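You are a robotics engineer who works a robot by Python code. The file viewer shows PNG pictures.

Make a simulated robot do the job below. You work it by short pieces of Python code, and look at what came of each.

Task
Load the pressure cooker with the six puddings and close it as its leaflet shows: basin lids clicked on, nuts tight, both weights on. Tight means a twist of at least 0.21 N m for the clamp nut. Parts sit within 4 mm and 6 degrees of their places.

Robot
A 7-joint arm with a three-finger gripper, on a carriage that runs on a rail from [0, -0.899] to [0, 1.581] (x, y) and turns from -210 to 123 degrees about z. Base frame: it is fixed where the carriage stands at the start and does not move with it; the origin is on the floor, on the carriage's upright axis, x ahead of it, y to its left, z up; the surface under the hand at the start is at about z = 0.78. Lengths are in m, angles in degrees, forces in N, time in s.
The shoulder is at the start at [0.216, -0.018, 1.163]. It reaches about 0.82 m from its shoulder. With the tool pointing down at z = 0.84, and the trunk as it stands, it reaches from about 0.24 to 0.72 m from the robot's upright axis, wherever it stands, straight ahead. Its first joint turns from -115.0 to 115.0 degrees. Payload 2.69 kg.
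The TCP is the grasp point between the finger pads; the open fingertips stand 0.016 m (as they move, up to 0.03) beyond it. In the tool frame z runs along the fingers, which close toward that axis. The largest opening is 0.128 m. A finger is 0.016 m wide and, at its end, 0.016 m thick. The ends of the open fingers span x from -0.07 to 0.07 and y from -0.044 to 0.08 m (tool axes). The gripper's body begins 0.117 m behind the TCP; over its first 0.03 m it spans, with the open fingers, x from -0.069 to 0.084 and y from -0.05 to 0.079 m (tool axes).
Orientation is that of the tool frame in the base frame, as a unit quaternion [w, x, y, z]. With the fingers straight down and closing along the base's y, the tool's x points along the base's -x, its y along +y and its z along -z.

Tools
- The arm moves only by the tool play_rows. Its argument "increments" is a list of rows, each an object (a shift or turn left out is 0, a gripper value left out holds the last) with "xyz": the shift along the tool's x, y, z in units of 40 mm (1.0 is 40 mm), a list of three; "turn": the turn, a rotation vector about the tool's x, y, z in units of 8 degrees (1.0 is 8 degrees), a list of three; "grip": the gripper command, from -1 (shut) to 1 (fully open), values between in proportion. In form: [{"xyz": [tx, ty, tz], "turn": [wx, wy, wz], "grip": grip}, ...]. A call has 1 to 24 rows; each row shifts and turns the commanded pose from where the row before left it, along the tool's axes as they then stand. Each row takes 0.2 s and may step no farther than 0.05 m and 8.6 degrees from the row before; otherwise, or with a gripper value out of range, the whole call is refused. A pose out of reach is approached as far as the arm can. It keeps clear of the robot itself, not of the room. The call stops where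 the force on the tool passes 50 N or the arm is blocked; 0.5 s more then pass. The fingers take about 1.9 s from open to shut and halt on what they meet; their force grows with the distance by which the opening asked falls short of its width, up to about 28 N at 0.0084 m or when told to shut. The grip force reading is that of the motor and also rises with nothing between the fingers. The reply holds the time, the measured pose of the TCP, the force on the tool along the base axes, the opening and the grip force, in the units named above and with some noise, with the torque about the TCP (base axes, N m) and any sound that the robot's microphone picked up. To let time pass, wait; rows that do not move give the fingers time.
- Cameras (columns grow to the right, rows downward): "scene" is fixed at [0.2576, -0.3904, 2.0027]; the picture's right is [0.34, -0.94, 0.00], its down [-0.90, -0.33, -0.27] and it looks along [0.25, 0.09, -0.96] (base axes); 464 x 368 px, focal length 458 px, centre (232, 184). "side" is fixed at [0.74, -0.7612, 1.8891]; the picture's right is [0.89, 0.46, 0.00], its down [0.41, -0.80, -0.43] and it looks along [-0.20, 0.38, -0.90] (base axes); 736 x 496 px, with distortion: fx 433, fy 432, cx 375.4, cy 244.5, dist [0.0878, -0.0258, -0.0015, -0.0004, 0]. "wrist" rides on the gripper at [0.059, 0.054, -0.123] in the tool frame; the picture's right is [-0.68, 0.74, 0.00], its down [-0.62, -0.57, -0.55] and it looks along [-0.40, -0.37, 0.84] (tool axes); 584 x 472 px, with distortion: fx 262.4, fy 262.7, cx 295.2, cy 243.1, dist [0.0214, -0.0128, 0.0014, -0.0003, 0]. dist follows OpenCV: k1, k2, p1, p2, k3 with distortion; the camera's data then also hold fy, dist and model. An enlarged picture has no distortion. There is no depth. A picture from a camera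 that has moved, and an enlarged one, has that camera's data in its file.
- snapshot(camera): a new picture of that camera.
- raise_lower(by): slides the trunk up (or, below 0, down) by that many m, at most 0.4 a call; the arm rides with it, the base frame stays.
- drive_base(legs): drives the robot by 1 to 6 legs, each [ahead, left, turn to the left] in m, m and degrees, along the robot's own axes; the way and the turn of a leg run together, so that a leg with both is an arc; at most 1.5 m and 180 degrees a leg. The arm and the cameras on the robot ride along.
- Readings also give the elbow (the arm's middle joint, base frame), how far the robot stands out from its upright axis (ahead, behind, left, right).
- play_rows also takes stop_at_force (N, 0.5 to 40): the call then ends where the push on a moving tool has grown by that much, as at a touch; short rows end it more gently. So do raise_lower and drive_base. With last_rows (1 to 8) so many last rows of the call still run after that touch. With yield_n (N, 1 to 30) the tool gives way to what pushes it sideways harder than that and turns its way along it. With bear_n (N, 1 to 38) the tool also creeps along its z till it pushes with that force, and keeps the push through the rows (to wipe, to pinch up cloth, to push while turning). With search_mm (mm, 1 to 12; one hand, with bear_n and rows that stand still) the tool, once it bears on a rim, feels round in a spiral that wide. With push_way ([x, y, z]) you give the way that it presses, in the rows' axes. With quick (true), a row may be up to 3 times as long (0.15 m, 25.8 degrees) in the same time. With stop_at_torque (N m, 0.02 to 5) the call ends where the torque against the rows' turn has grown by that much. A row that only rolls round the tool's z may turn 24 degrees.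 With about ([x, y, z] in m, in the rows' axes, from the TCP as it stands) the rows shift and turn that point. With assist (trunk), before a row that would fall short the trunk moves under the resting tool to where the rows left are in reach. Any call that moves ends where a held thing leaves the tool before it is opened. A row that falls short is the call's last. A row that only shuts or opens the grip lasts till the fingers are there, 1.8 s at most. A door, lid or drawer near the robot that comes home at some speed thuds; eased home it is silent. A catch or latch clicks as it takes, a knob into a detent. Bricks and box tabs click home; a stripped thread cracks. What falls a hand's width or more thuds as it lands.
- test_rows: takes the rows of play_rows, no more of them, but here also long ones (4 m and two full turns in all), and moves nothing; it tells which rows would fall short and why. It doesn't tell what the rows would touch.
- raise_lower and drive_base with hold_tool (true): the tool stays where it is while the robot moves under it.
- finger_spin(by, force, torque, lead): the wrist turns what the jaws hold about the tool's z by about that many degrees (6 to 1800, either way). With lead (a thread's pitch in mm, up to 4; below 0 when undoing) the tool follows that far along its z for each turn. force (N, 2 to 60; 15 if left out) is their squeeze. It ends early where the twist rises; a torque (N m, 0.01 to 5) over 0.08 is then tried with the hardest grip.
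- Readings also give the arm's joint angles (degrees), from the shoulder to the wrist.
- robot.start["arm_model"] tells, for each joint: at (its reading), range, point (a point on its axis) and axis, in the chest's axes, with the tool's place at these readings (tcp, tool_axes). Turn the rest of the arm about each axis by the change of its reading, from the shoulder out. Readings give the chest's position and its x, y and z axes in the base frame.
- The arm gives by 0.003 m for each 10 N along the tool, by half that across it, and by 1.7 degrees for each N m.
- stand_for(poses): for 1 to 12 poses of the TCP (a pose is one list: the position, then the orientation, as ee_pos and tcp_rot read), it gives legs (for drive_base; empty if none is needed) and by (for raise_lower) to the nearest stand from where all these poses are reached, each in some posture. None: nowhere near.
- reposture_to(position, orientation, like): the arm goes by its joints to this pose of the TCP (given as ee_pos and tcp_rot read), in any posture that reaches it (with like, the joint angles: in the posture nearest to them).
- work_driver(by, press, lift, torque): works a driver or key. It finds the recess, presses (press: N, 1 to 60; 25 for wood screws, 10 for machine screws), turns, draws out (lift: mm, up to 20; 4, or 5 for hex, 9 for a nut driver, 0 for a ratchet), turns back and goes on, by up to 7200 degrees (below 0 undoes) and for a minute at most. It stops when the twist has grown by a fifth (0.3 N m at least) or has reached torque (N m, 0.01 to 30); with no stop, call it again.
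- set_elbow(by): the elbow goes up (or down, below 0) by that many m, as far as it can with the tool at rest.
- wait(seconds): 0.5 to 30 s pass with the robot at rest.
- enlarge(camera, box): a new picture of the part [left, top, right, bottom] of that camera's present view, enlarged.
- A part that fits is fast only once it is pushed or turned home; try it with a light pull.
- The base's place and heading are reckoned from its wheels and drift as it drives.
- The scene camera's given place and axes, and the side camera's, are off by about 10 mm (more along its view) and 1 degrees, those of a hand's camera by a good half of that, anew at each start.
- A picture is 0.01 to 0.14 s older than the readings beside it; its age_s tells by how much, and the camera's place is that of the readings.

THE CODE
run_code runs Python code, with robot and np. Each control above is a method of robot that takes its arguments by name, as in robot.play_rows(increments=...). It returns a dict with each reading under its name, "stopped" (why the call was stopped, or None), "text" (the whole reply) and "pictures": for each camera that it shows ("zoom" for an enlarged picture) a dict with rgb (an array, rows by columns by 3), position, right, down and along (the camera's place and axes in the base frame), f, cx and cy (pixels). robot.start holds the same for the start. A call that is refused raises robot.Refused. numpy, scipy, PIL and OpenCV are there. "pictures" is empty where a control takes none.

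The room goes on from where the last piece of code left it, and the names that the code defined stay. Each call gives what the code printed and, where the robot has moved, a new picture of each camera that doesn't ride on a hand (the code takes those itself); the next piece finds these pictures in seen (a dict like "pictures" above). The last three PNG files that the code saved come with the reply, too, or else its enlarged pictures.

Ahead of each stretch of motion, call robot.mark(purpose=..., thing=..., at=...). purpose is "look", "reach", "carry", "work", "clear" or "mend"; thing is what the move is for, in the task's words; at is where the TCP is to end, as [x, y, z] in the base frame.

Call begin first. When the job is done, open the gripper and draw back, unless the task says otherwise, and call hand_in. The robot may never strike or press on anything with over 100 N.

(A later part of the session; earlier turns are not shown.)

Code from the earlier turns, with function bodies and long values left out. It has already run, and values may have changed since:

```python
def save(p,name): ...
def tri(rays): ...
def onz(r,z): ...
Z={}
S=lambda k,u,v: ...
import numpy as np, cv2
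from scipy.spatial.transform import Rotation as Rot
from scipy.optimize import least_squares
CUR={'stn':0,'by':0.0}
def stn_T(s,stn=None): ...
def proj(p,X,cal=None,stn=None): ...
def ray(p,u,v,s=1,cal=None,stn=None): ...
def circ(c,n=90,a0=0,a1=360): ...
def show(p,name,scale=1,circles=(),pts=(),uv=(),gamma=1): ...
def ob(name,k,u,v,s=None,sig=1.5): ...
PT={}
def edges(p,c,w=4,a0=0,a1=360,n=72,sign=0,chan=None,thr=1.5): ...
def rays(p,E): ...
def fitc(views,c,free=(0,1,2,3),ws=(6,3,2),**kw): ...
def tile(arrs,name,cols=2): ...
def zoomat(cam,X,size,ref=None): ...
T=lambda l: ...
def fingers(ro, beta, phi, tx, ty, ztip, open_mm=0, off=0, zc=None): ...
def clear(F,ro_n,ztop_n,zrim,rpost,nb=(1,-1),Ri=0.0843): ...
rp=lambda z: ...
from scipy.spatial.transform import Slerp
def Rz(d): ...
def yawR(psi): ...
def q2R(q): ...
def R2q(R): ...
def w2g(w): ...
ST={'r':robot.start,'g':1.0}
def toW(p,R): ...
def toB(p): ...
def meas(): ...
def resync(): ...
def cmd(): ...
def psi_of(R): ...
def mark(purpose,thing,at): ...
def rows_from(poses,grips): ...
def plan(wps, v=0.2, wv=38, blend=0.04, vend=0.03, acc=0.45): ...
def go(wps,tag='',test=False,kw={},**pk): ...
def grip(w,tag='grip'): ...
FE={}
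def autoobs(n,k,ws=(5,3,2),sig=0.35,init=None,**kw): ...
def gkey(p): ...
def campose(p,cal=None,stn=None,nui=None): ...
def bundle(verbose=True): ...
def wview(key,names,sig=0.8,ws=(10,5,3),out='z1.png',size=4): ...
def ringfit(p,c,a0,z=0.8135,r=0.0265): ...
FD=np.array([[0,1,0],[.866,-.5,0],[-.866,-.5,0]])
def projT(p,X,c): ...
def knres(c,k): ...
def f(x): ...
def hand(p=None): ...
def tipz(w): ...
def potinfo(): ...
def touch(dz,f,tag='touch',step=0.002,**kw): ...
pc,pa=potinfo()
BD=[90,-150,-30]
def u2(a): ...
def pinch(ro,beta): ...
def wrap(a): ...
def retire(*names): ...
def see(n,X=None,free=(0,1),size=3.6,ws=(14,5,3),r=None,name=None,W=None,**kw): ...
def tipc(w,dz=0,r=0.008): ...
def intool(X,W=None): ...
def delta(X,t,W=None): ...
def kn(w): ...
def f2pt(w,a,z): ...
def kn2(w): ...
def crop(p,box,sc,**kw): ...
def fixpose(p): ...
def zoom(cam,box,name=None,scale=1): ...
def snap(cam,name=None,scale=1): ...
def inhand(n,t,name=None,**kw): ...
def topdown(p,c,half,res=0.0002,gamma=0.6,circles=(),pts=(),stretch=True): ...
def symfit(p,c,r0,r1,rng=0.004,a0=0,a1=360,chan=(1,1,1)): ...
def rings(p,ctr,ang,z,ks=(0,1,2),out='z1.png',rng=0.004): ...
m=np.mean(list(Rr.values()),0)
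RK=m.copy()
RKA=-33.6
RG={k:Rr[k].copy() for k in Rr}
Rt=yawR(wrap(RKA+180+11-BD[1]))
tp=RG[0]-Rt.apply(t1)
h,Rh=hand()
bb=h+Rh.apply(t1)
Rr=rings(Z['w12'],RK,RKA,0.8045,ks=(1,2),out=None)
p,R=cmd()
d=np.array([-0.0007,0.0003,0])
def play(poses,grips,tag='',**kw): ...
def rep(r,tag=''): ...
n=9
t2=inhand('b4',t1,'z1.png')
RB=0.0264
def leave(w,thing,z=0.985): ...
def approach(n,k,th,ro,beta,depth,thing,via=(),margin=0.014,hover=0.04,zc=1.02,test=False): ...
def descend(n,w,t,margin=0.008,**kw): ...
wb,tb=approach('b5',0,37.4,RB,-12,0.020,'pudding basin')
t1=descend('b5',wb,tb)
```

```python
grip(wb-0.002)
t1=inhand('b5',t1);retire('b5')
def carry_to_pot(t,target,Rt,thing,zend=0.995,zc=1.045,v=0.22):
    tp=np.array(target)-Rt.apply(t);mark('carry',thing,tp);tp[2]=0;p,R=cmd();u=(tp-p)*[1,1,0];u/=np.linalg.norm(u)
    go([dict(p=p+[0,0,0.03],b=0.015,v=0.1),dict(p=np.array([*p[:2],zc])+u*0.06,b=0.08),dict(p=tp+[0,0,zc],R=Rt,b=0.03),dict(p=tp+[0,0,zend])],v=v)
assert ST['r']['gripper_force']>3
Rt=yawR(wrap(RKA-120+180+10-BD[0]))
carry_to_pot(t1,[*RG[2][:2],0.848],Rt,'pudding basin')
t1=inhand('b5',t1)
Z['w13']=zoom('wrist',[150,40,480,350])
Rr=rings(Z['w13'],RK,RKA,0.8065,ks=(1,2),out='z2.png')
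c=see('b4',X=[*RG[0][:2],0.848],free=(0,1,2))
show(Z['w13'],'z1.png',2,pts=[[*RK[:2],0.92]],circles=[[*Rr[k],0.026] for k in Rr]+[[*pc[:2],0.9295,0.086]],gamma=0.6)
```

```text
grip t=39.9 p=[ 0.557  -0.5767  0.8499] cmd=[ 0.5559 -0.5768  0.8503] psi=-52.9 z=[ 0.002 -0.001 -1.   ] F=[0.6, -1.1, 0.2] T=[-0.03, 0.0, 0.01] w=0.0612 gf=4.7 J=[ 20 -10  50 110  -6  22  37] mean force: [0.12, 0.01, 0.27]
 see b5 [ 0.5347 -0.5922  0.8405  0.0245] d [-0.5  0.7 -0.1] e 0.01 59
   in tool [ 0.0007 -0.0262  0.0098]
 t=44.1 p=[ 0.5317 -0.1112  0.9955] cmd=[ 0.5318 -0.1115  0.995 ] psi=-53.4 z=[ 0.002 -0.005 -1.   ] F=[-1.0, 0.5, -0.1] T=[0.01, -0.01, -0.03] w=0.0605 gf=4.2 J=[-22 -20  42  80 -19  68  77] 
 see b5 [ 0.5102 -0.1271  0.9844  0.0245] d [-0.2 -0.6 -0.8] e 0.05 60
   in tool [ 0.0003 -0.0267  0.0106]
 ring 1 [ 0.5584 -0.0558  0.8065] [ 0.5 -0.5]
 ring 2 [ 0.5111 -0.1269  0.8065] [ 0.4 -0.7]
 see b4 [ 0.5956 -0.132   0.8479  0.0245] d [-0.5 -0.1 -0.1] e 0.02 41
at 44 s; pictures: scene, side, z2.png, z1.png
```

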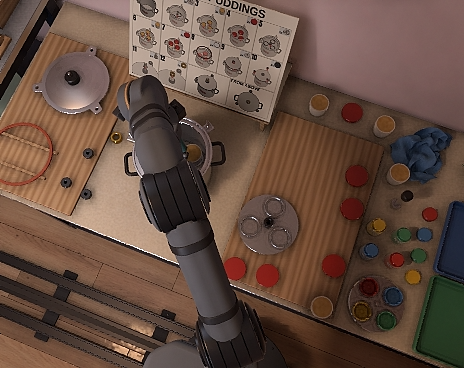

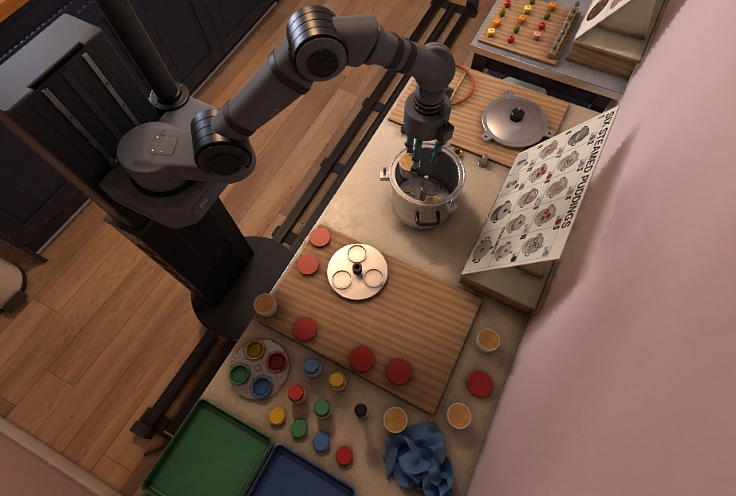

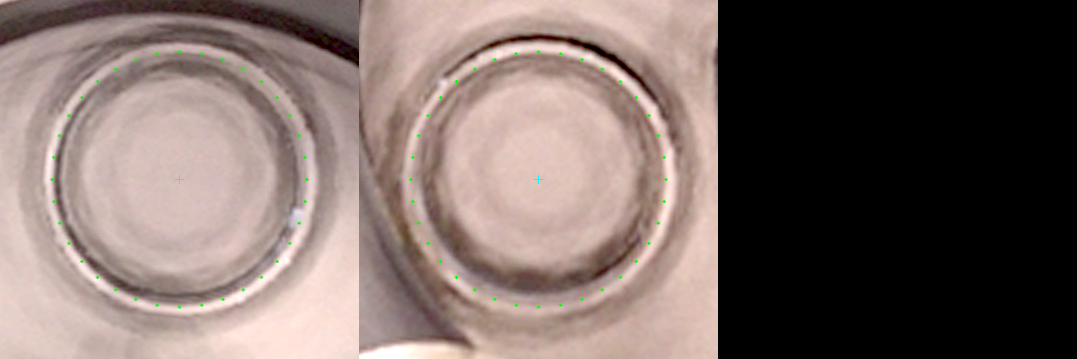

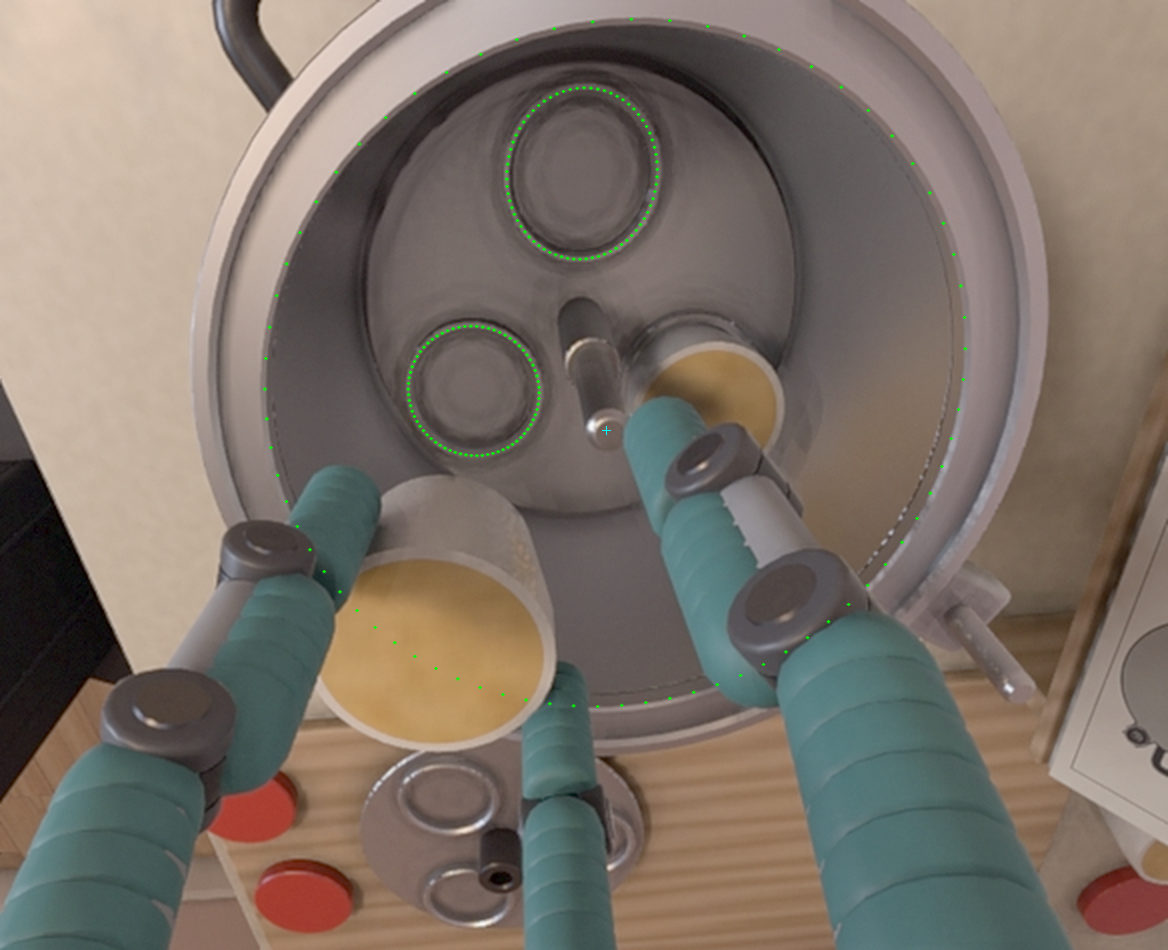

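```python
lib9=r'''
def fit5(p,c,r,kw,w=4):
    E=edges(p,[*c[:3],r],w=w,n=144,**kw);o,d=rays(p,E)
    def res(x):
        n=np.array([x[3],x[4],1.]);n/=np.linalg.norm(n);P=o+d*(((x[:3]-o)@n)/(d@n))[:,None];return (np.linalg.norm(P-x[:3],axis=1)-r)*1000
    s=least_squares(res,[*c[:3],0,0],loss='cauchy',f_scale=0.05,x_scale=[.001]*3+[.01]*2);n=np.array([*s.x[3:],1]);n/=np.linalg.norm(n)
    print('   fit5',s.x[:3].round(4),'tilt deg',np.degrees(n[:2]).round(1),'e',np.median(np.abs(s.fun)).round(3));return s.x[:3],n
def basin_foot(n,t):
    h,Rh=hand();c=see(n,X=h+Rh.apply(t),free=(0,1,2));c,nn=fit5(ST['last'],c,0.0245,FE[n]['kw']);t=intool(c);f=intool(c-0.046*nn);print('   top',t.round(4),'foot',f.round(4));return t,f
'''
open('lib9.py','w').write(lib9);exec(lib9)
c=see('b4',X=[*RG[0][:2],0.848],free=(0,1,2));fit5(ST['last'],c,0.0245,FE['b1']['kw'])
t1,f1=basin_foot('b5',t1)
```

```text
see b4 [ 0.5955 -0.132   0.8478  0.0245] d [-0.5 -0.1 -0.2] e 0.02 41
   fit5 [ 0.5954 -0.1318  0.8484] tilt deg [ 0.5 -0.3] e 0.014
 see b5 [ 0.5102 -0.1271  0.9845  0.0245] d [0. 0. 0.] e 0.05 59
   fit5 [ 0.5103 -0.1265  0.9852] tilt deg [-0.5 -0.5] e 0.014
   top [ 0.0007 -0.0263  0.0098] foot [ 0.0007 -0.0258  0.0558]
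at 44 s; pictures: 247_zoom.png, 250_zoom.png
```

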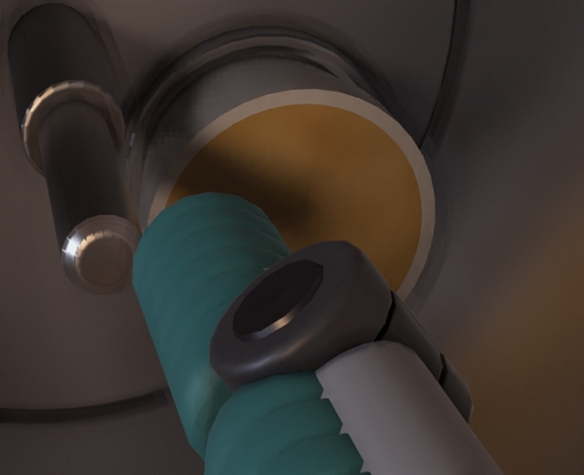

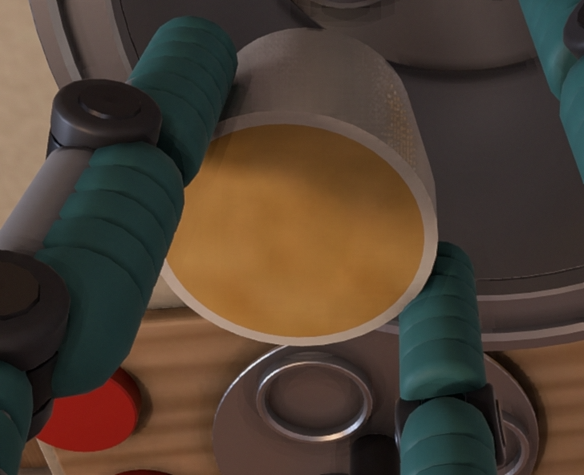

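```python
def lower(f,target,zfoot,gap=0.010,bias=None):
    p,R=cmd();tp=np.array([*target[:2],zfoot])-R.apply(f);b=np.zeros(3) if bias is None else bias
    go([dict(p=np.array([*tp[:2],p[2]-0.03])+b,b=0.01),dict(p=tp+b+[0,0,gap+0.012],b=0.005),dict(p=tp+[0,0,gap])],v=0.11)
    return tp
tp=lower(f1,(Rr[2]+RG[2])/2,0.802,bias=0.001*u2(RKA+60))
Z['w14']=zoom('wrist',[130,60,450,350])
t1,f1=basin_foot('b5',t1);h,Rh=hand();ft=h+Rh.apply(f1)
r_=rings(Z['w14'],RK,RKA,0.8065,ks=(1,),out=None)
c=see('b4',X=[*RG[0][:2],0.848],free=(0,1,2))
show(Z['w14'],'z1.png',2,pts=[[*RK[:2],0.92]],circles=[[*RG[k][:2],0.8065,0.0262] for k in range(3)]+[[*ft,0.022]],gamma=0.6)
```

```text
t=45.8 p=[ 0.5334 -0.1148  0.8664] cmd=[ 0.5319 -0.112   0.8678] psi=-53.4 z=[ 0.002 -0.005 -1.   ] F=[0.8, -0.1, -2.2] T=[0.02, -0.07, 0.0] w=0.0605 gf=4.3 J=[-21 -20  58  83 -12  45  83] 
 see b5 [ 0.5103 -0.1276  0.8573  0.0245] d [-0.1 -0.5 -0.7] e 0.05 59
   fit5 [ 0.5103 -0.127   0.858 ] tilt deg [-0.5 -0.5] e 0.013
   top [ 0.0007 -0.0263  0.0098] foot [ 0.0008 -0.0257  0.0558]
 ring 1 [ 0.557  -0.0542  0.8065] [-0.8  1.1]
 see b4 [ 0.5976 -0.1311  0.8464  0.0245] d [ 1.6  0.7 -1.6] e 0.08 15
at 46 s; pictures: scene, side, z1.png
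```

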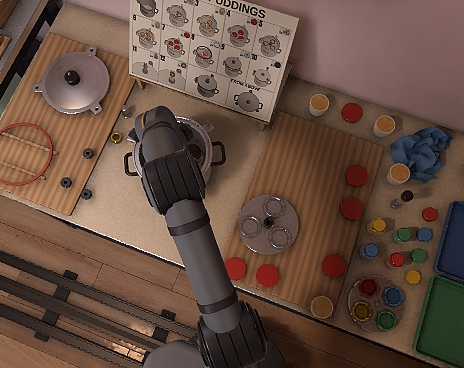

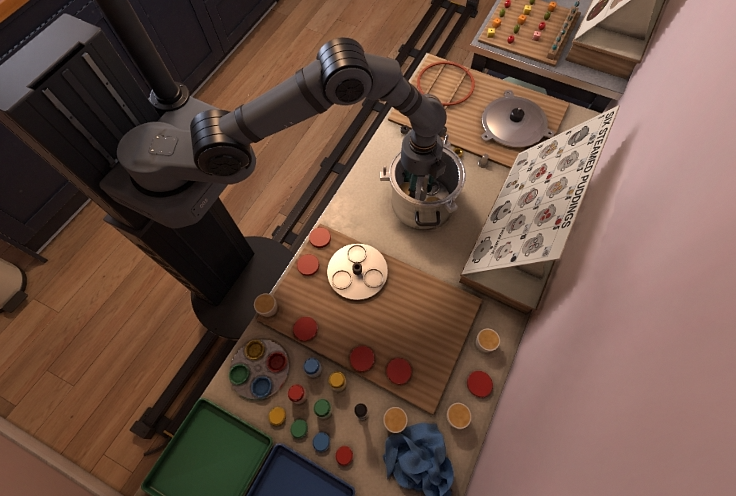

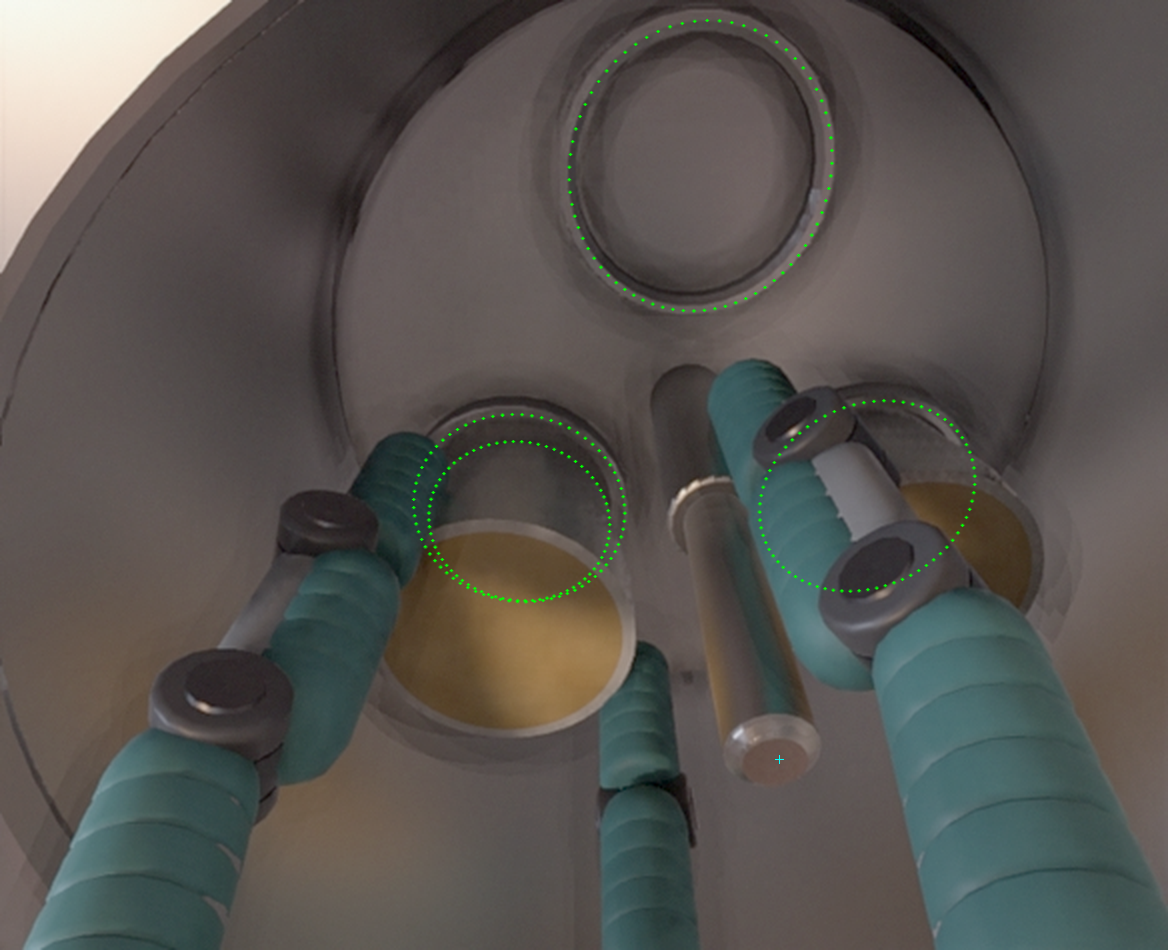

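```python
def setdown(d,dz=0.016,f=2.5):
    p,R=cmd();n=int(dz/0.002);return play([(p+np.array([*d,-0.002*(i+1)]),R) for i in range(n)],[None]*n,'touch',stop_at_force=f)
setdown([-0.0008,0.0009])
t1,f1=basin_foot('b5',t1);h,Rh=hand();print('foot z',(h+Rh.apply(f1)).round(4))
show(ST['last'],'z1.png',1.5,gamma=0.7)
approach('b6',2,-93.6,RB,-14,0.020,'pudding basin',test=True)
```

```text
touch t=47.7 p=[ 0.5319 -0.1113  0.8569] cmd=[ 0.5311 -0.1111  0.8583] psi=-53.4 z=[ 0.002 -0.005 -1.   ] F=[-0.5, -0.2, -0.1] T=[0.02, 0.01, 0.03] w=0.0605 gf=4.6 J=[-21 -20  59  83 -12  44  84] stopped in row 7: the force on the tool changed by as much as was asked; the commanded pose now lies on the row's line, as far along as the tool got
 see b5 [ 0.5096 -0.1263  0.8485  0.0245] d [ 0.  -0.1 -0. ] e 0.02 59
   fit5 [ 0.5096 -0.1261  0.8487] tilt deg [-0.  -0.2] e 0.013
   top [ 0.0007 -0.0262  0.0096] foot [ 0.0008 -0.0261  0.0556]
foot z [ 0.5096 -0.126   0.8027]
20 rows; every row is in reach
at 48 s; pictures: scene, side, z1.png
```

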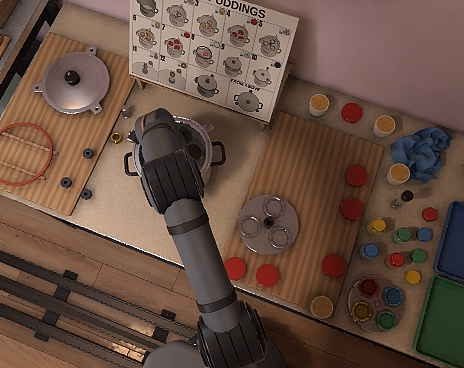

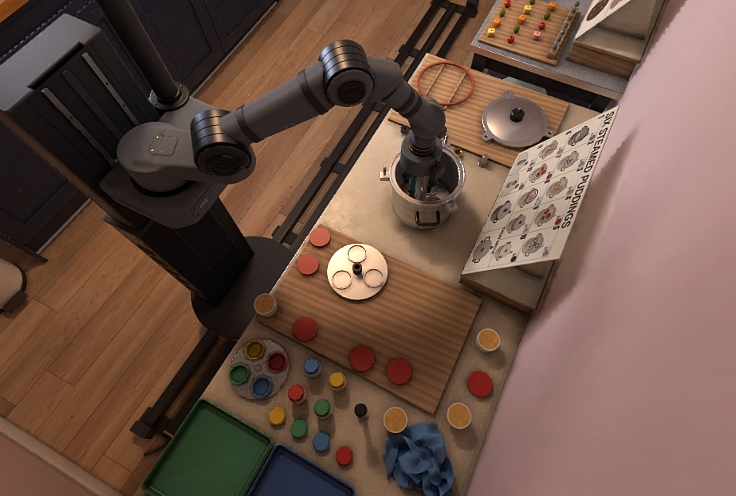

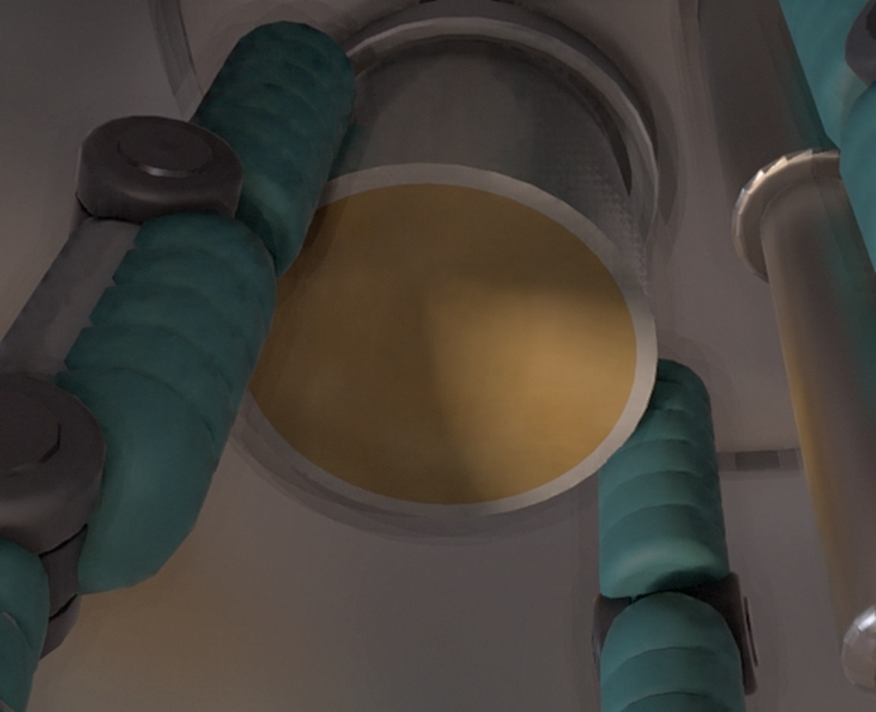

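```python
RB=0.026
leave(0.066,'pudding basin')
wb,tb=approach('b6',2,-88,RB,-16,0.020,'pudding basin')
t1=descend('b6',wb,tb,margin=0.009)
```

```text
grip t=48.3 p=[ 0.5318 -0.1113  0.8569] cmd=[ 0.5311 -0.1111  0.8583] psi=-53.4 z=[ 0.002 -0.005 -1.   ] F=[-0.2, -0.3, -0.5] T=[0.01, 0.02, -0.02] w=0.066 gf=0.0 J=[-21 -20  59  83 -12  44  84] mean force: [0.01, -0.25, 0.13]
 t=49.6 p=[ 0.5321 -0.1119  0.9477] cmd=[ 0.5311 -0.1111  0.95  ] psi=-53.4 z=[ 0.003 -0.004 -1.   ] F=[0.9, -0.1, -0.8] T=[-0.01, 0.04, -0.03] w=0.066 gf=0.2 J=[-22 -20  47  83 -16  58  79] 
 t=53.6 p=[ 0.3357 -0.6187  0.8875] cmd=[ 0.3369 -0.6193  0.888 ] psi=-57.9 z=[ 0.004 -0.    -1.   ] F=[-0.5, -0.7, -0.6] T=[0.0, 0.03, -0.04] w=0.0727 gf=0.1 J=[ 84 -83  35 138  -2   8  55] 
 see b6 [ 0.3357 -0.5875  0.8398  0.0245] d [-0.2  3.6  1.4] e 0.01 72
 t=54.6 p=[ 0.3375 -0.6163  0.85  ] cmd=[ 0.3367 -0.6158  0.8494] psi=-57.9 z=[ 0.002 -0.001 -1.   ] F=[-0.1, 0.4, 0.2] T=[0.01, 0.03, 0.01] w=0.0679 gf=0.1 J=[ 85 -84  44 136  -1   0  59] 
 see b6 [ 0.3351 -0.5871  0.8398  0.0245] d [-0.6  0.5  0. ] e 0.02 72
   in tool [0.0251 0.0139 0.0096]
   want [0.0245 0.0141 0.0096]
at 55 s; pictures: scene, side, z1.png
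```

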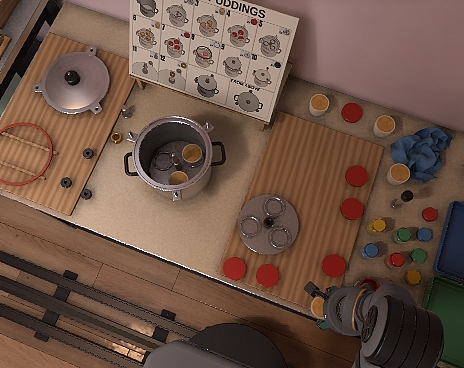

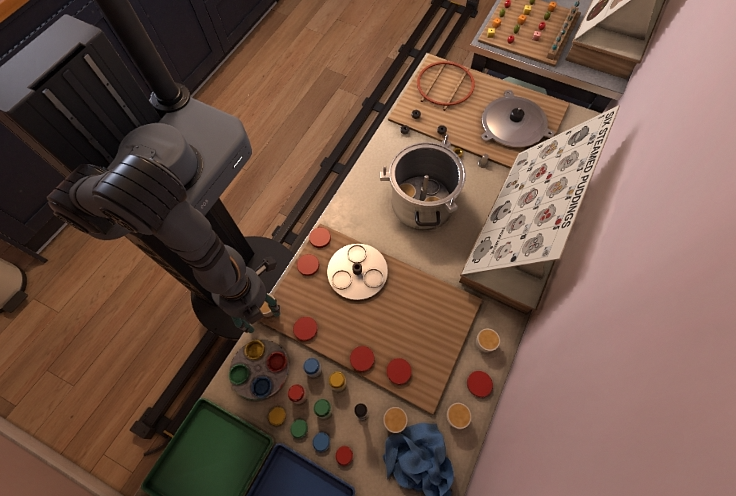

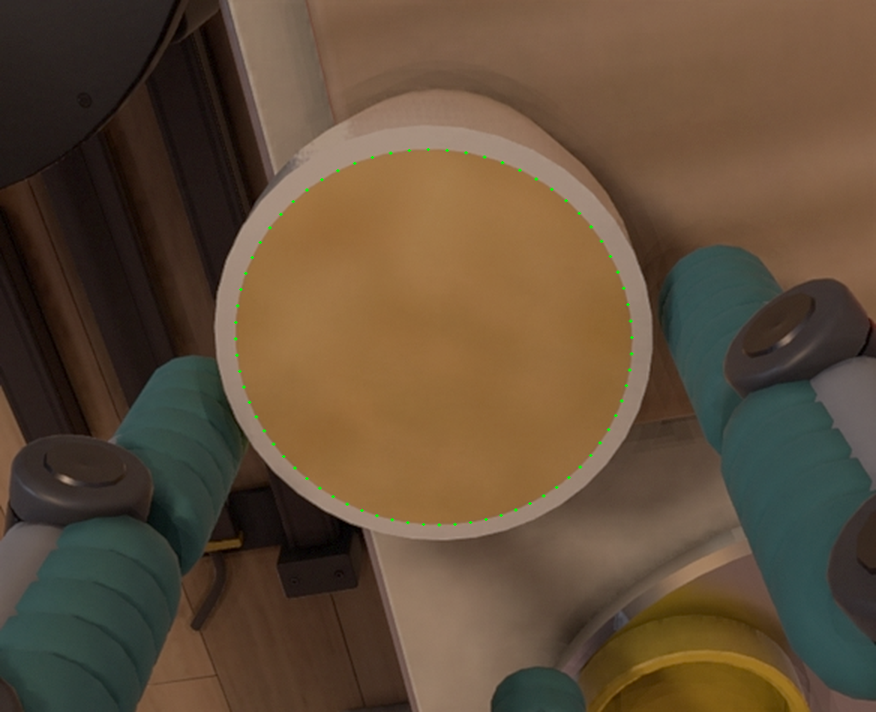

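```python
grip(0.0572)
t1,f1=basin_foot('b6',t1);retire('b6')
assert ST['r']['gripper_force']>3
Rt=yawR(wrap(RKA+120+180+6-BD[2]))
mark('carry','pudding basin',np.array([*RG[1][:2],0.848])-Rt.apply(t1))
p,R=cmd();go([dict(p=p+[0.004,0.004,0.02])],v=0.08)
t1,f1=basin_foot('b6',t1);show(ST['last'],'z1.png',1.5)
```

```text
grip t=55.4 p=[ 0.3374 -0.6161  0.8502] cmd=[ 0.3367 -0.6158  0.8494] psi=-57.9 z=[ 0.002 -0.001 -1.   ] F=[0.6, 0.1, -0.3] T=[0.01, 0.02, 0.0] w=0.0615 gf=11.5 J=[ 85 -84  44 136  -1   0  59] mean force: [-0.21, 0.9, 0.54]
 see b6 [ 0.3355 -0.5874  0.8395  0.0245] d [ 0.3 -0.4 -0.4] e 0.01 72
   fit5 [ 0.3355 -0.5875  0.8394] tilt deg [ 0.2 -0. ] e 0.014
   top [0.0246 0.014  0.0099] foot [0.0247 0.0139 0.0559]
 t=56.2 p=[ 0.341  -0.6114  0.8688] cmd=[ 0.3407 -0.6118  0.8694] psi=-57.9 z=[ 0.002 -0.001 -1.   ] F=[0.6, 0.2, -1.1] T=[-0.02, 0.0, 0.03] w=0.0615 gf=10.6 J=[ 83 -84  39 137  -2   4  58] 
 see b6 [ 0.3395 -0.5834  0.8595  0.0245] d [-0.  0.  0.] e 0.01 72
   fit5 [ 0.3395 -0.5835  0.8594] tilt deg [ 0.2 -0. ] e 0.012
   top [0.0246 0.014  0.0099] foot [0.0247 0.0138 0.0559]
at 56 s; pictures: scene, side, z1.png
```

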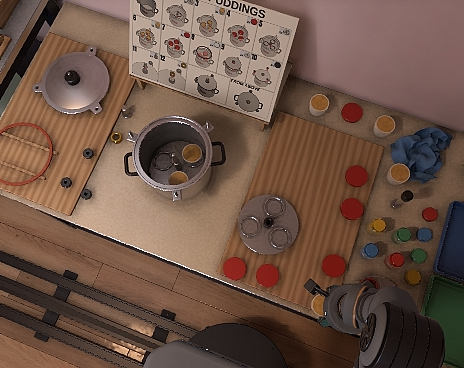

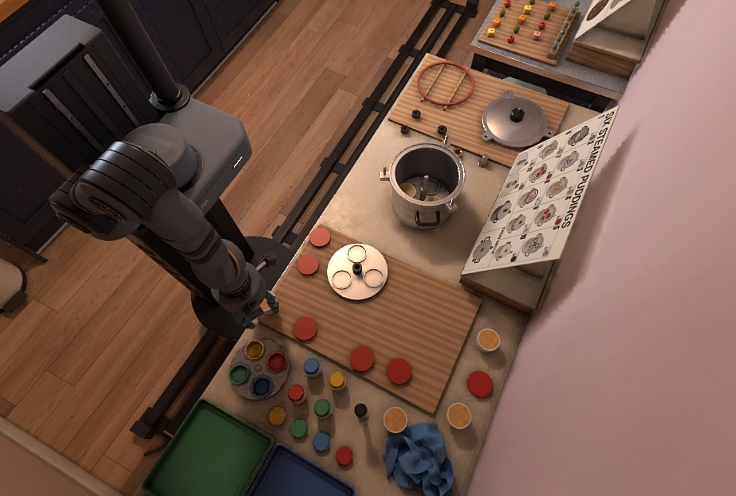

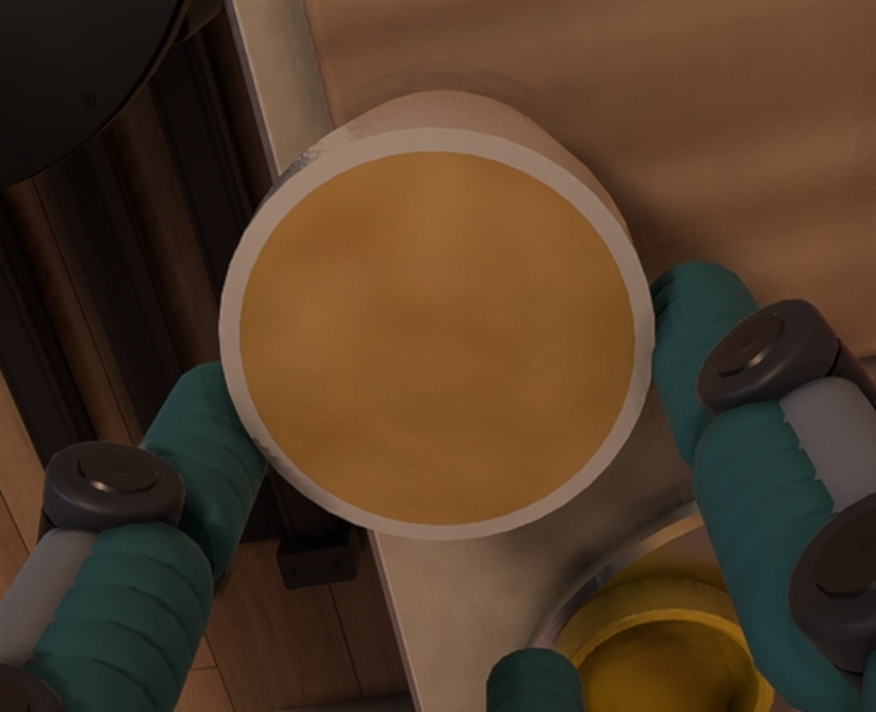

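```python
tp=np.array([*RG[1][:2],0])-Rt.apply(t1);tp[2]=0;p,R=cmd()
go([dict(p=[p[0]+0.05,p[1]+0.06,1.045],b=0.08),dict(p=tp+[0,0,1.045],R=Rt,b=0.03),dict(p=tp+[0,0,0.995])],v=0.22)
t1,f1=basin_foot('b6',t1)
Z['w15']=zoom('wrist',[130,20,460,330])
Rr=rings(Z['w15'],RK,RKA,0.8065,ks=(1,),out='z2.png')
cB=see('b4',X=[*RG[0][:2],0.848],free=(0,1,2));cC=see('b4',X=[*RG[2][:2],0.848],free=(0,1,2))
show(Z['w15'],'z1.png',2,pts=[[*RK[:2],0.92]],circles=[[*Rr[k],0.026] for k in Rr]+[[*pc[:2],0.9295,0.086],cB,cC],gamma=0.6)
```

```text
t=60.4 p=[ 0.5604 -0.0851  0.9924] cmd=[ 0.5592 -0.0831  0.995 ] psi=-57.6 z=[ 0.001 -0.003 -1.   ] F=[0.6, 0.7, -0.9] T=[-0.02, -0.02, -0.03] w=0.0615 gf=11.4 J=[ -3 -43  60  45 -27  90  78] 
 see b6 [ 0.5578 -0.0548  0.9851  0.0245] d [-0.  0.  0.] e 0.02 72
   fit5 [ 0.5578 -0.0548  0.985 ] tilt deg [0.3 0.1] e 0.015
   top [0.0246 0.014  0.01  ] foot [0.0247 0.0138 0.056 ]
 ring 1 [ 0.5605 -0.0511  0.8065] [2.7 4.1]
 see b4 [ 0.5945 -0.1335  0.8424  0.0245] d [-1.6 -1.6 -5.6] e 0.04 14
 see b4 [ 0.5066 -0.1291  0.8419  0.0245] d [-3.7 -2.7 -6.1] e 0.02 16
at 60 s; pictures: scene, side, z2.png, z1.png
```

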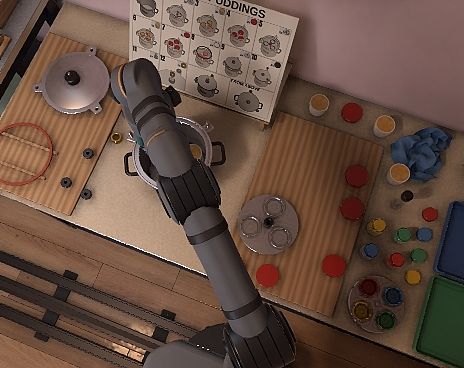

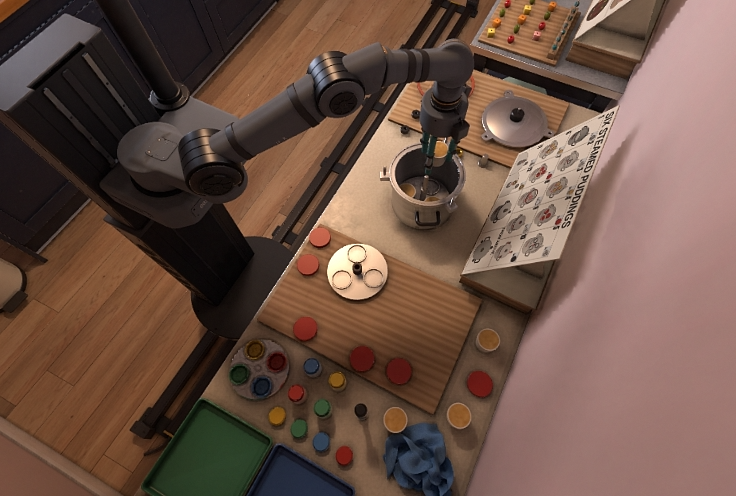

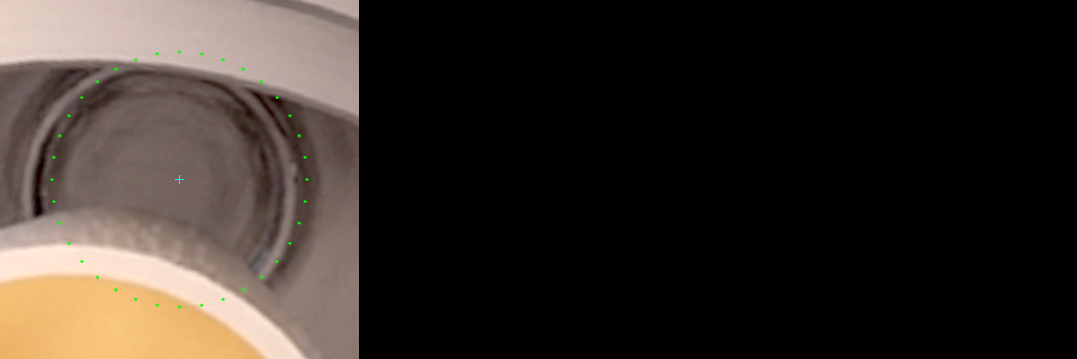

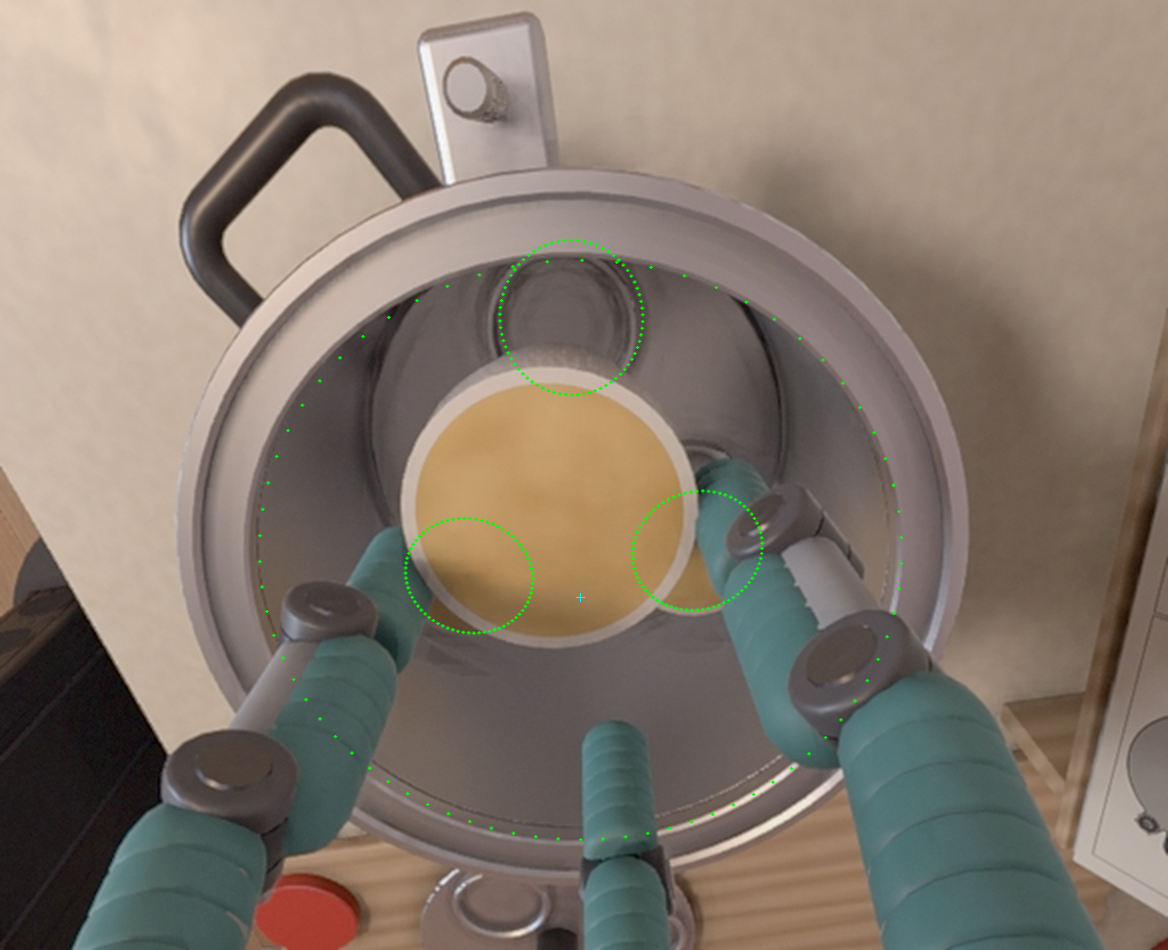

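```python
def rimoff(p,a0=0,a1=180):
    ci,e,E=fitc([(p,dict(a0=a0,a1=a1))],[*pc[:2],0.9295,0.086],free=(0,1),ws=(6,3,2),sign=1);d=ci[:2]-pc[:2];print(' rim off',(d*1000).round(1),round(e,2),len(E[0]));return d
for k in('w11','w13','w15'): rimoff(Z[k],-10,190)
tg=np.array([0.5568,-0.0540])
p,R=cmd();tp=np.array([*tg,0.802])-R.apply(f1);b=0.0012*u2(RKA+120+180+6)
go([dict(p=np.array([*tp[:2],p[2]-0.03])+b,b=0.01),dict(p=tp+b+[0,0,0.045])],v=0.11)
Z['w16']=zoom('wrist',[130,60,460,380]);rimoff(Z['w16'],-10,190)
t1,f1=basin_foot('b6',t1)
show(Z['w16'],'z1.png',2,pts=[[*RK[:2],0.92]],circles=[[*RG[k][:2],0.848,0.0245] for k in (0,2)]+[[*tg,0.8065,0.0262],[*RK[:2],0.862,0.008]],gamma=0.6)
Z['d16']=zoom('side',[385,135,475,225],'z2.png',1.5)
```

```text
rim off [-0.9  1.4] 0.24 51
 rim off [-0.1  0.3] 0.15 63
 rim off [-1.2  1.9] 0.21 43
 t=61.8 p=[ 0.5595 -0.0838  0.9018] cmd=[ 0.5585 -0.0835  0.903 ] psi=-57.5 z=[ 0.001 -0.003 -1.   ] F=[0.9, -0.3, -1.4] T=[-0.06, -0.03, -0.03] w=0.0615 gf=11.0 J=[  0 -48  70  46 -22  76  84] 
 rim off [-0.7  0.2] 0.15 41
 see b6 [ 0.5571 -0.0551  0.8931  0.0245] d [-0.   0.   0.1] e 0.02 72
   fit5 [ 0.5571 -0.0551  0.893 ] tilt deg [0.3 0.1] e 0.015
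   top [0.0246 0.014  0.01  ] foot [0.0247 0.0138 0.056 ]
at 62 s; pictures: scene, side, z1.png, z2.png
```

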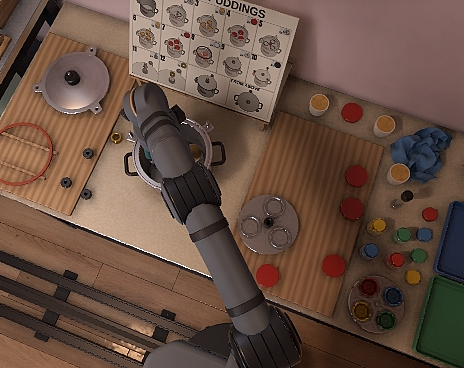

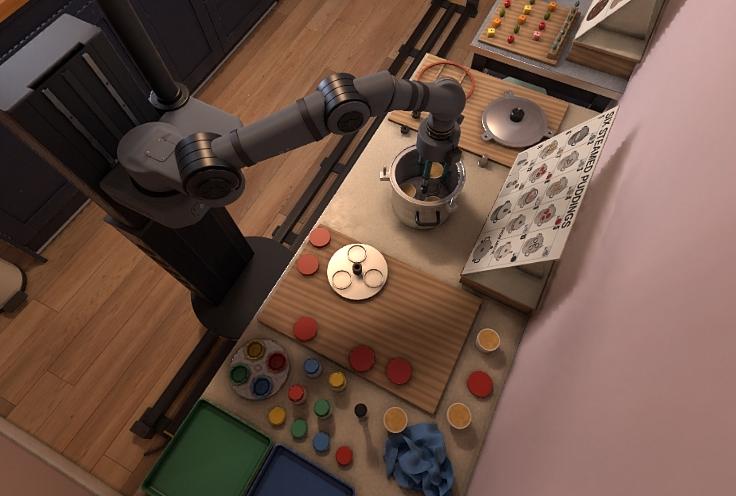

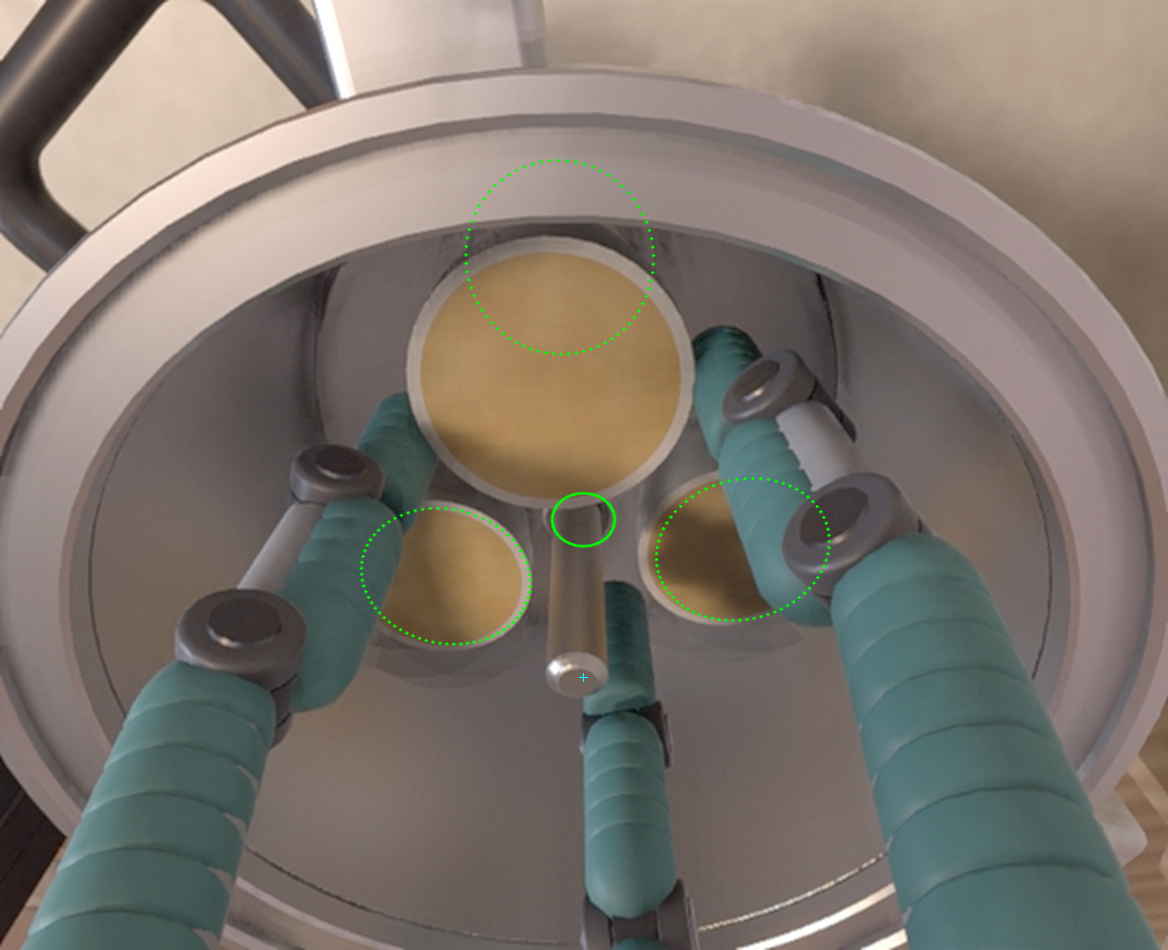

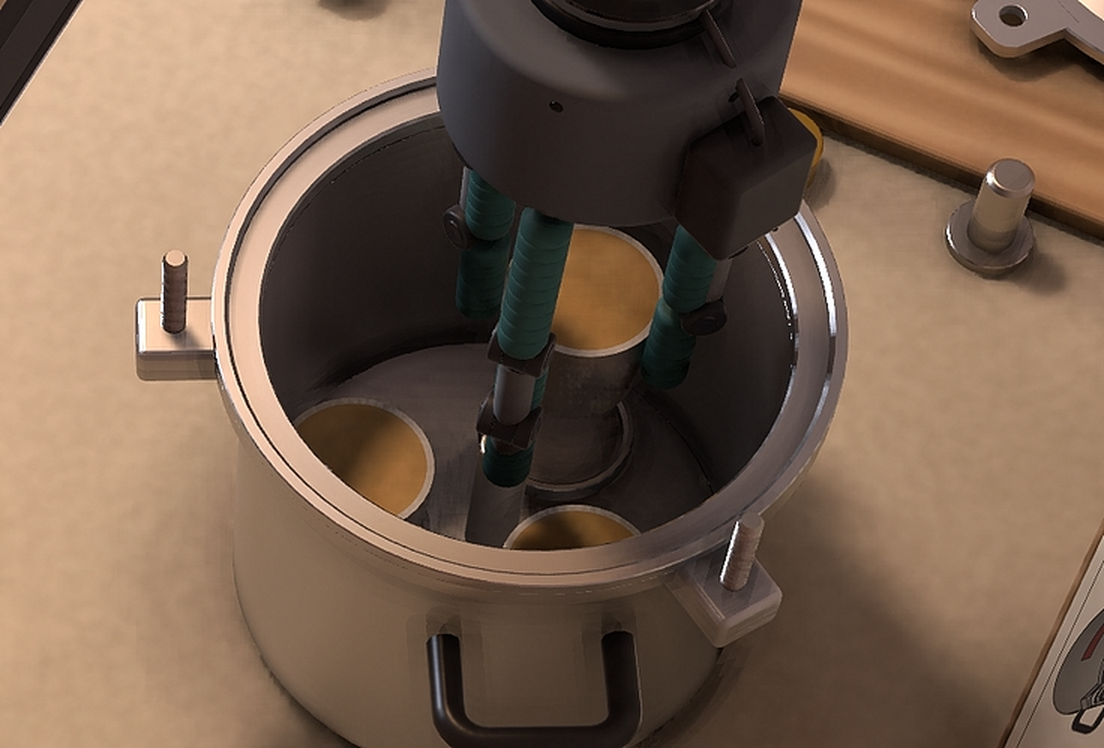

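```python
p,R=cmd();d=np.array([-0.0010,0.0001,0]);zs=[-0.004,-0.009,-0.014,-0.019,-0.024,-0.029,-0.033,-0.036,-0.039,-0.041,-0.043,-0.045,-0.047,-0.049,-0.051]
r=play([(p+d+[0,0.0003*(z<-0.03),z],R) for z in zs],[None]*len(zs),'touch',stop_at_force=2.5)
t1,f1=basin_foot('b6',t1);h,Rh=hand();print('foot z',(h+Rh.apply(f1)).round(4))
Z['w17']=zoom('wrist',[130,100,460,420]);show(Z['w17'],'z1.png',2,pts=[[*RK[:2],0.92]],gamma=0.6)
Z['d16']=zoom('side',[385,135,475,225]);show(Z['d16'],'z2.png',1.5,gamma=0.6)
```

```text
touch t=65.1 p=[ 0.5588 -0.0841  0.8577] cmd=[ 0.5575 -0.0831  0.8589] psi=-57.6 z=[ 0.002 -0.001 -1.   ] F=[0.0, -0.1, 0.5] T=[0.01, -0.03, 0.0] w=0.0615 gf=10.9 J=[  0 -48  75  45 -20  71  86] stopped in row 14: the force on the tool changed by as much as was asked; the commanded pose now lies on the row's line, as far along as the tool got
 see b6 [ 0.556  -0.0548  0.8489  0.0245] d [-0. -0.  0.] e 0.02 41
   fit5 [ 0.5561 -0.0547  0.8489] tilt deg [0.3 0.2] e 0.016
   top [0.0247 0.014  0.01  ] foot [0.0247 0.0137 0.056 ]
foot z [ 0.5558 -0.0549  0.8029]
at 65 s; pictures: scene, side, z1.png, z2.png
```

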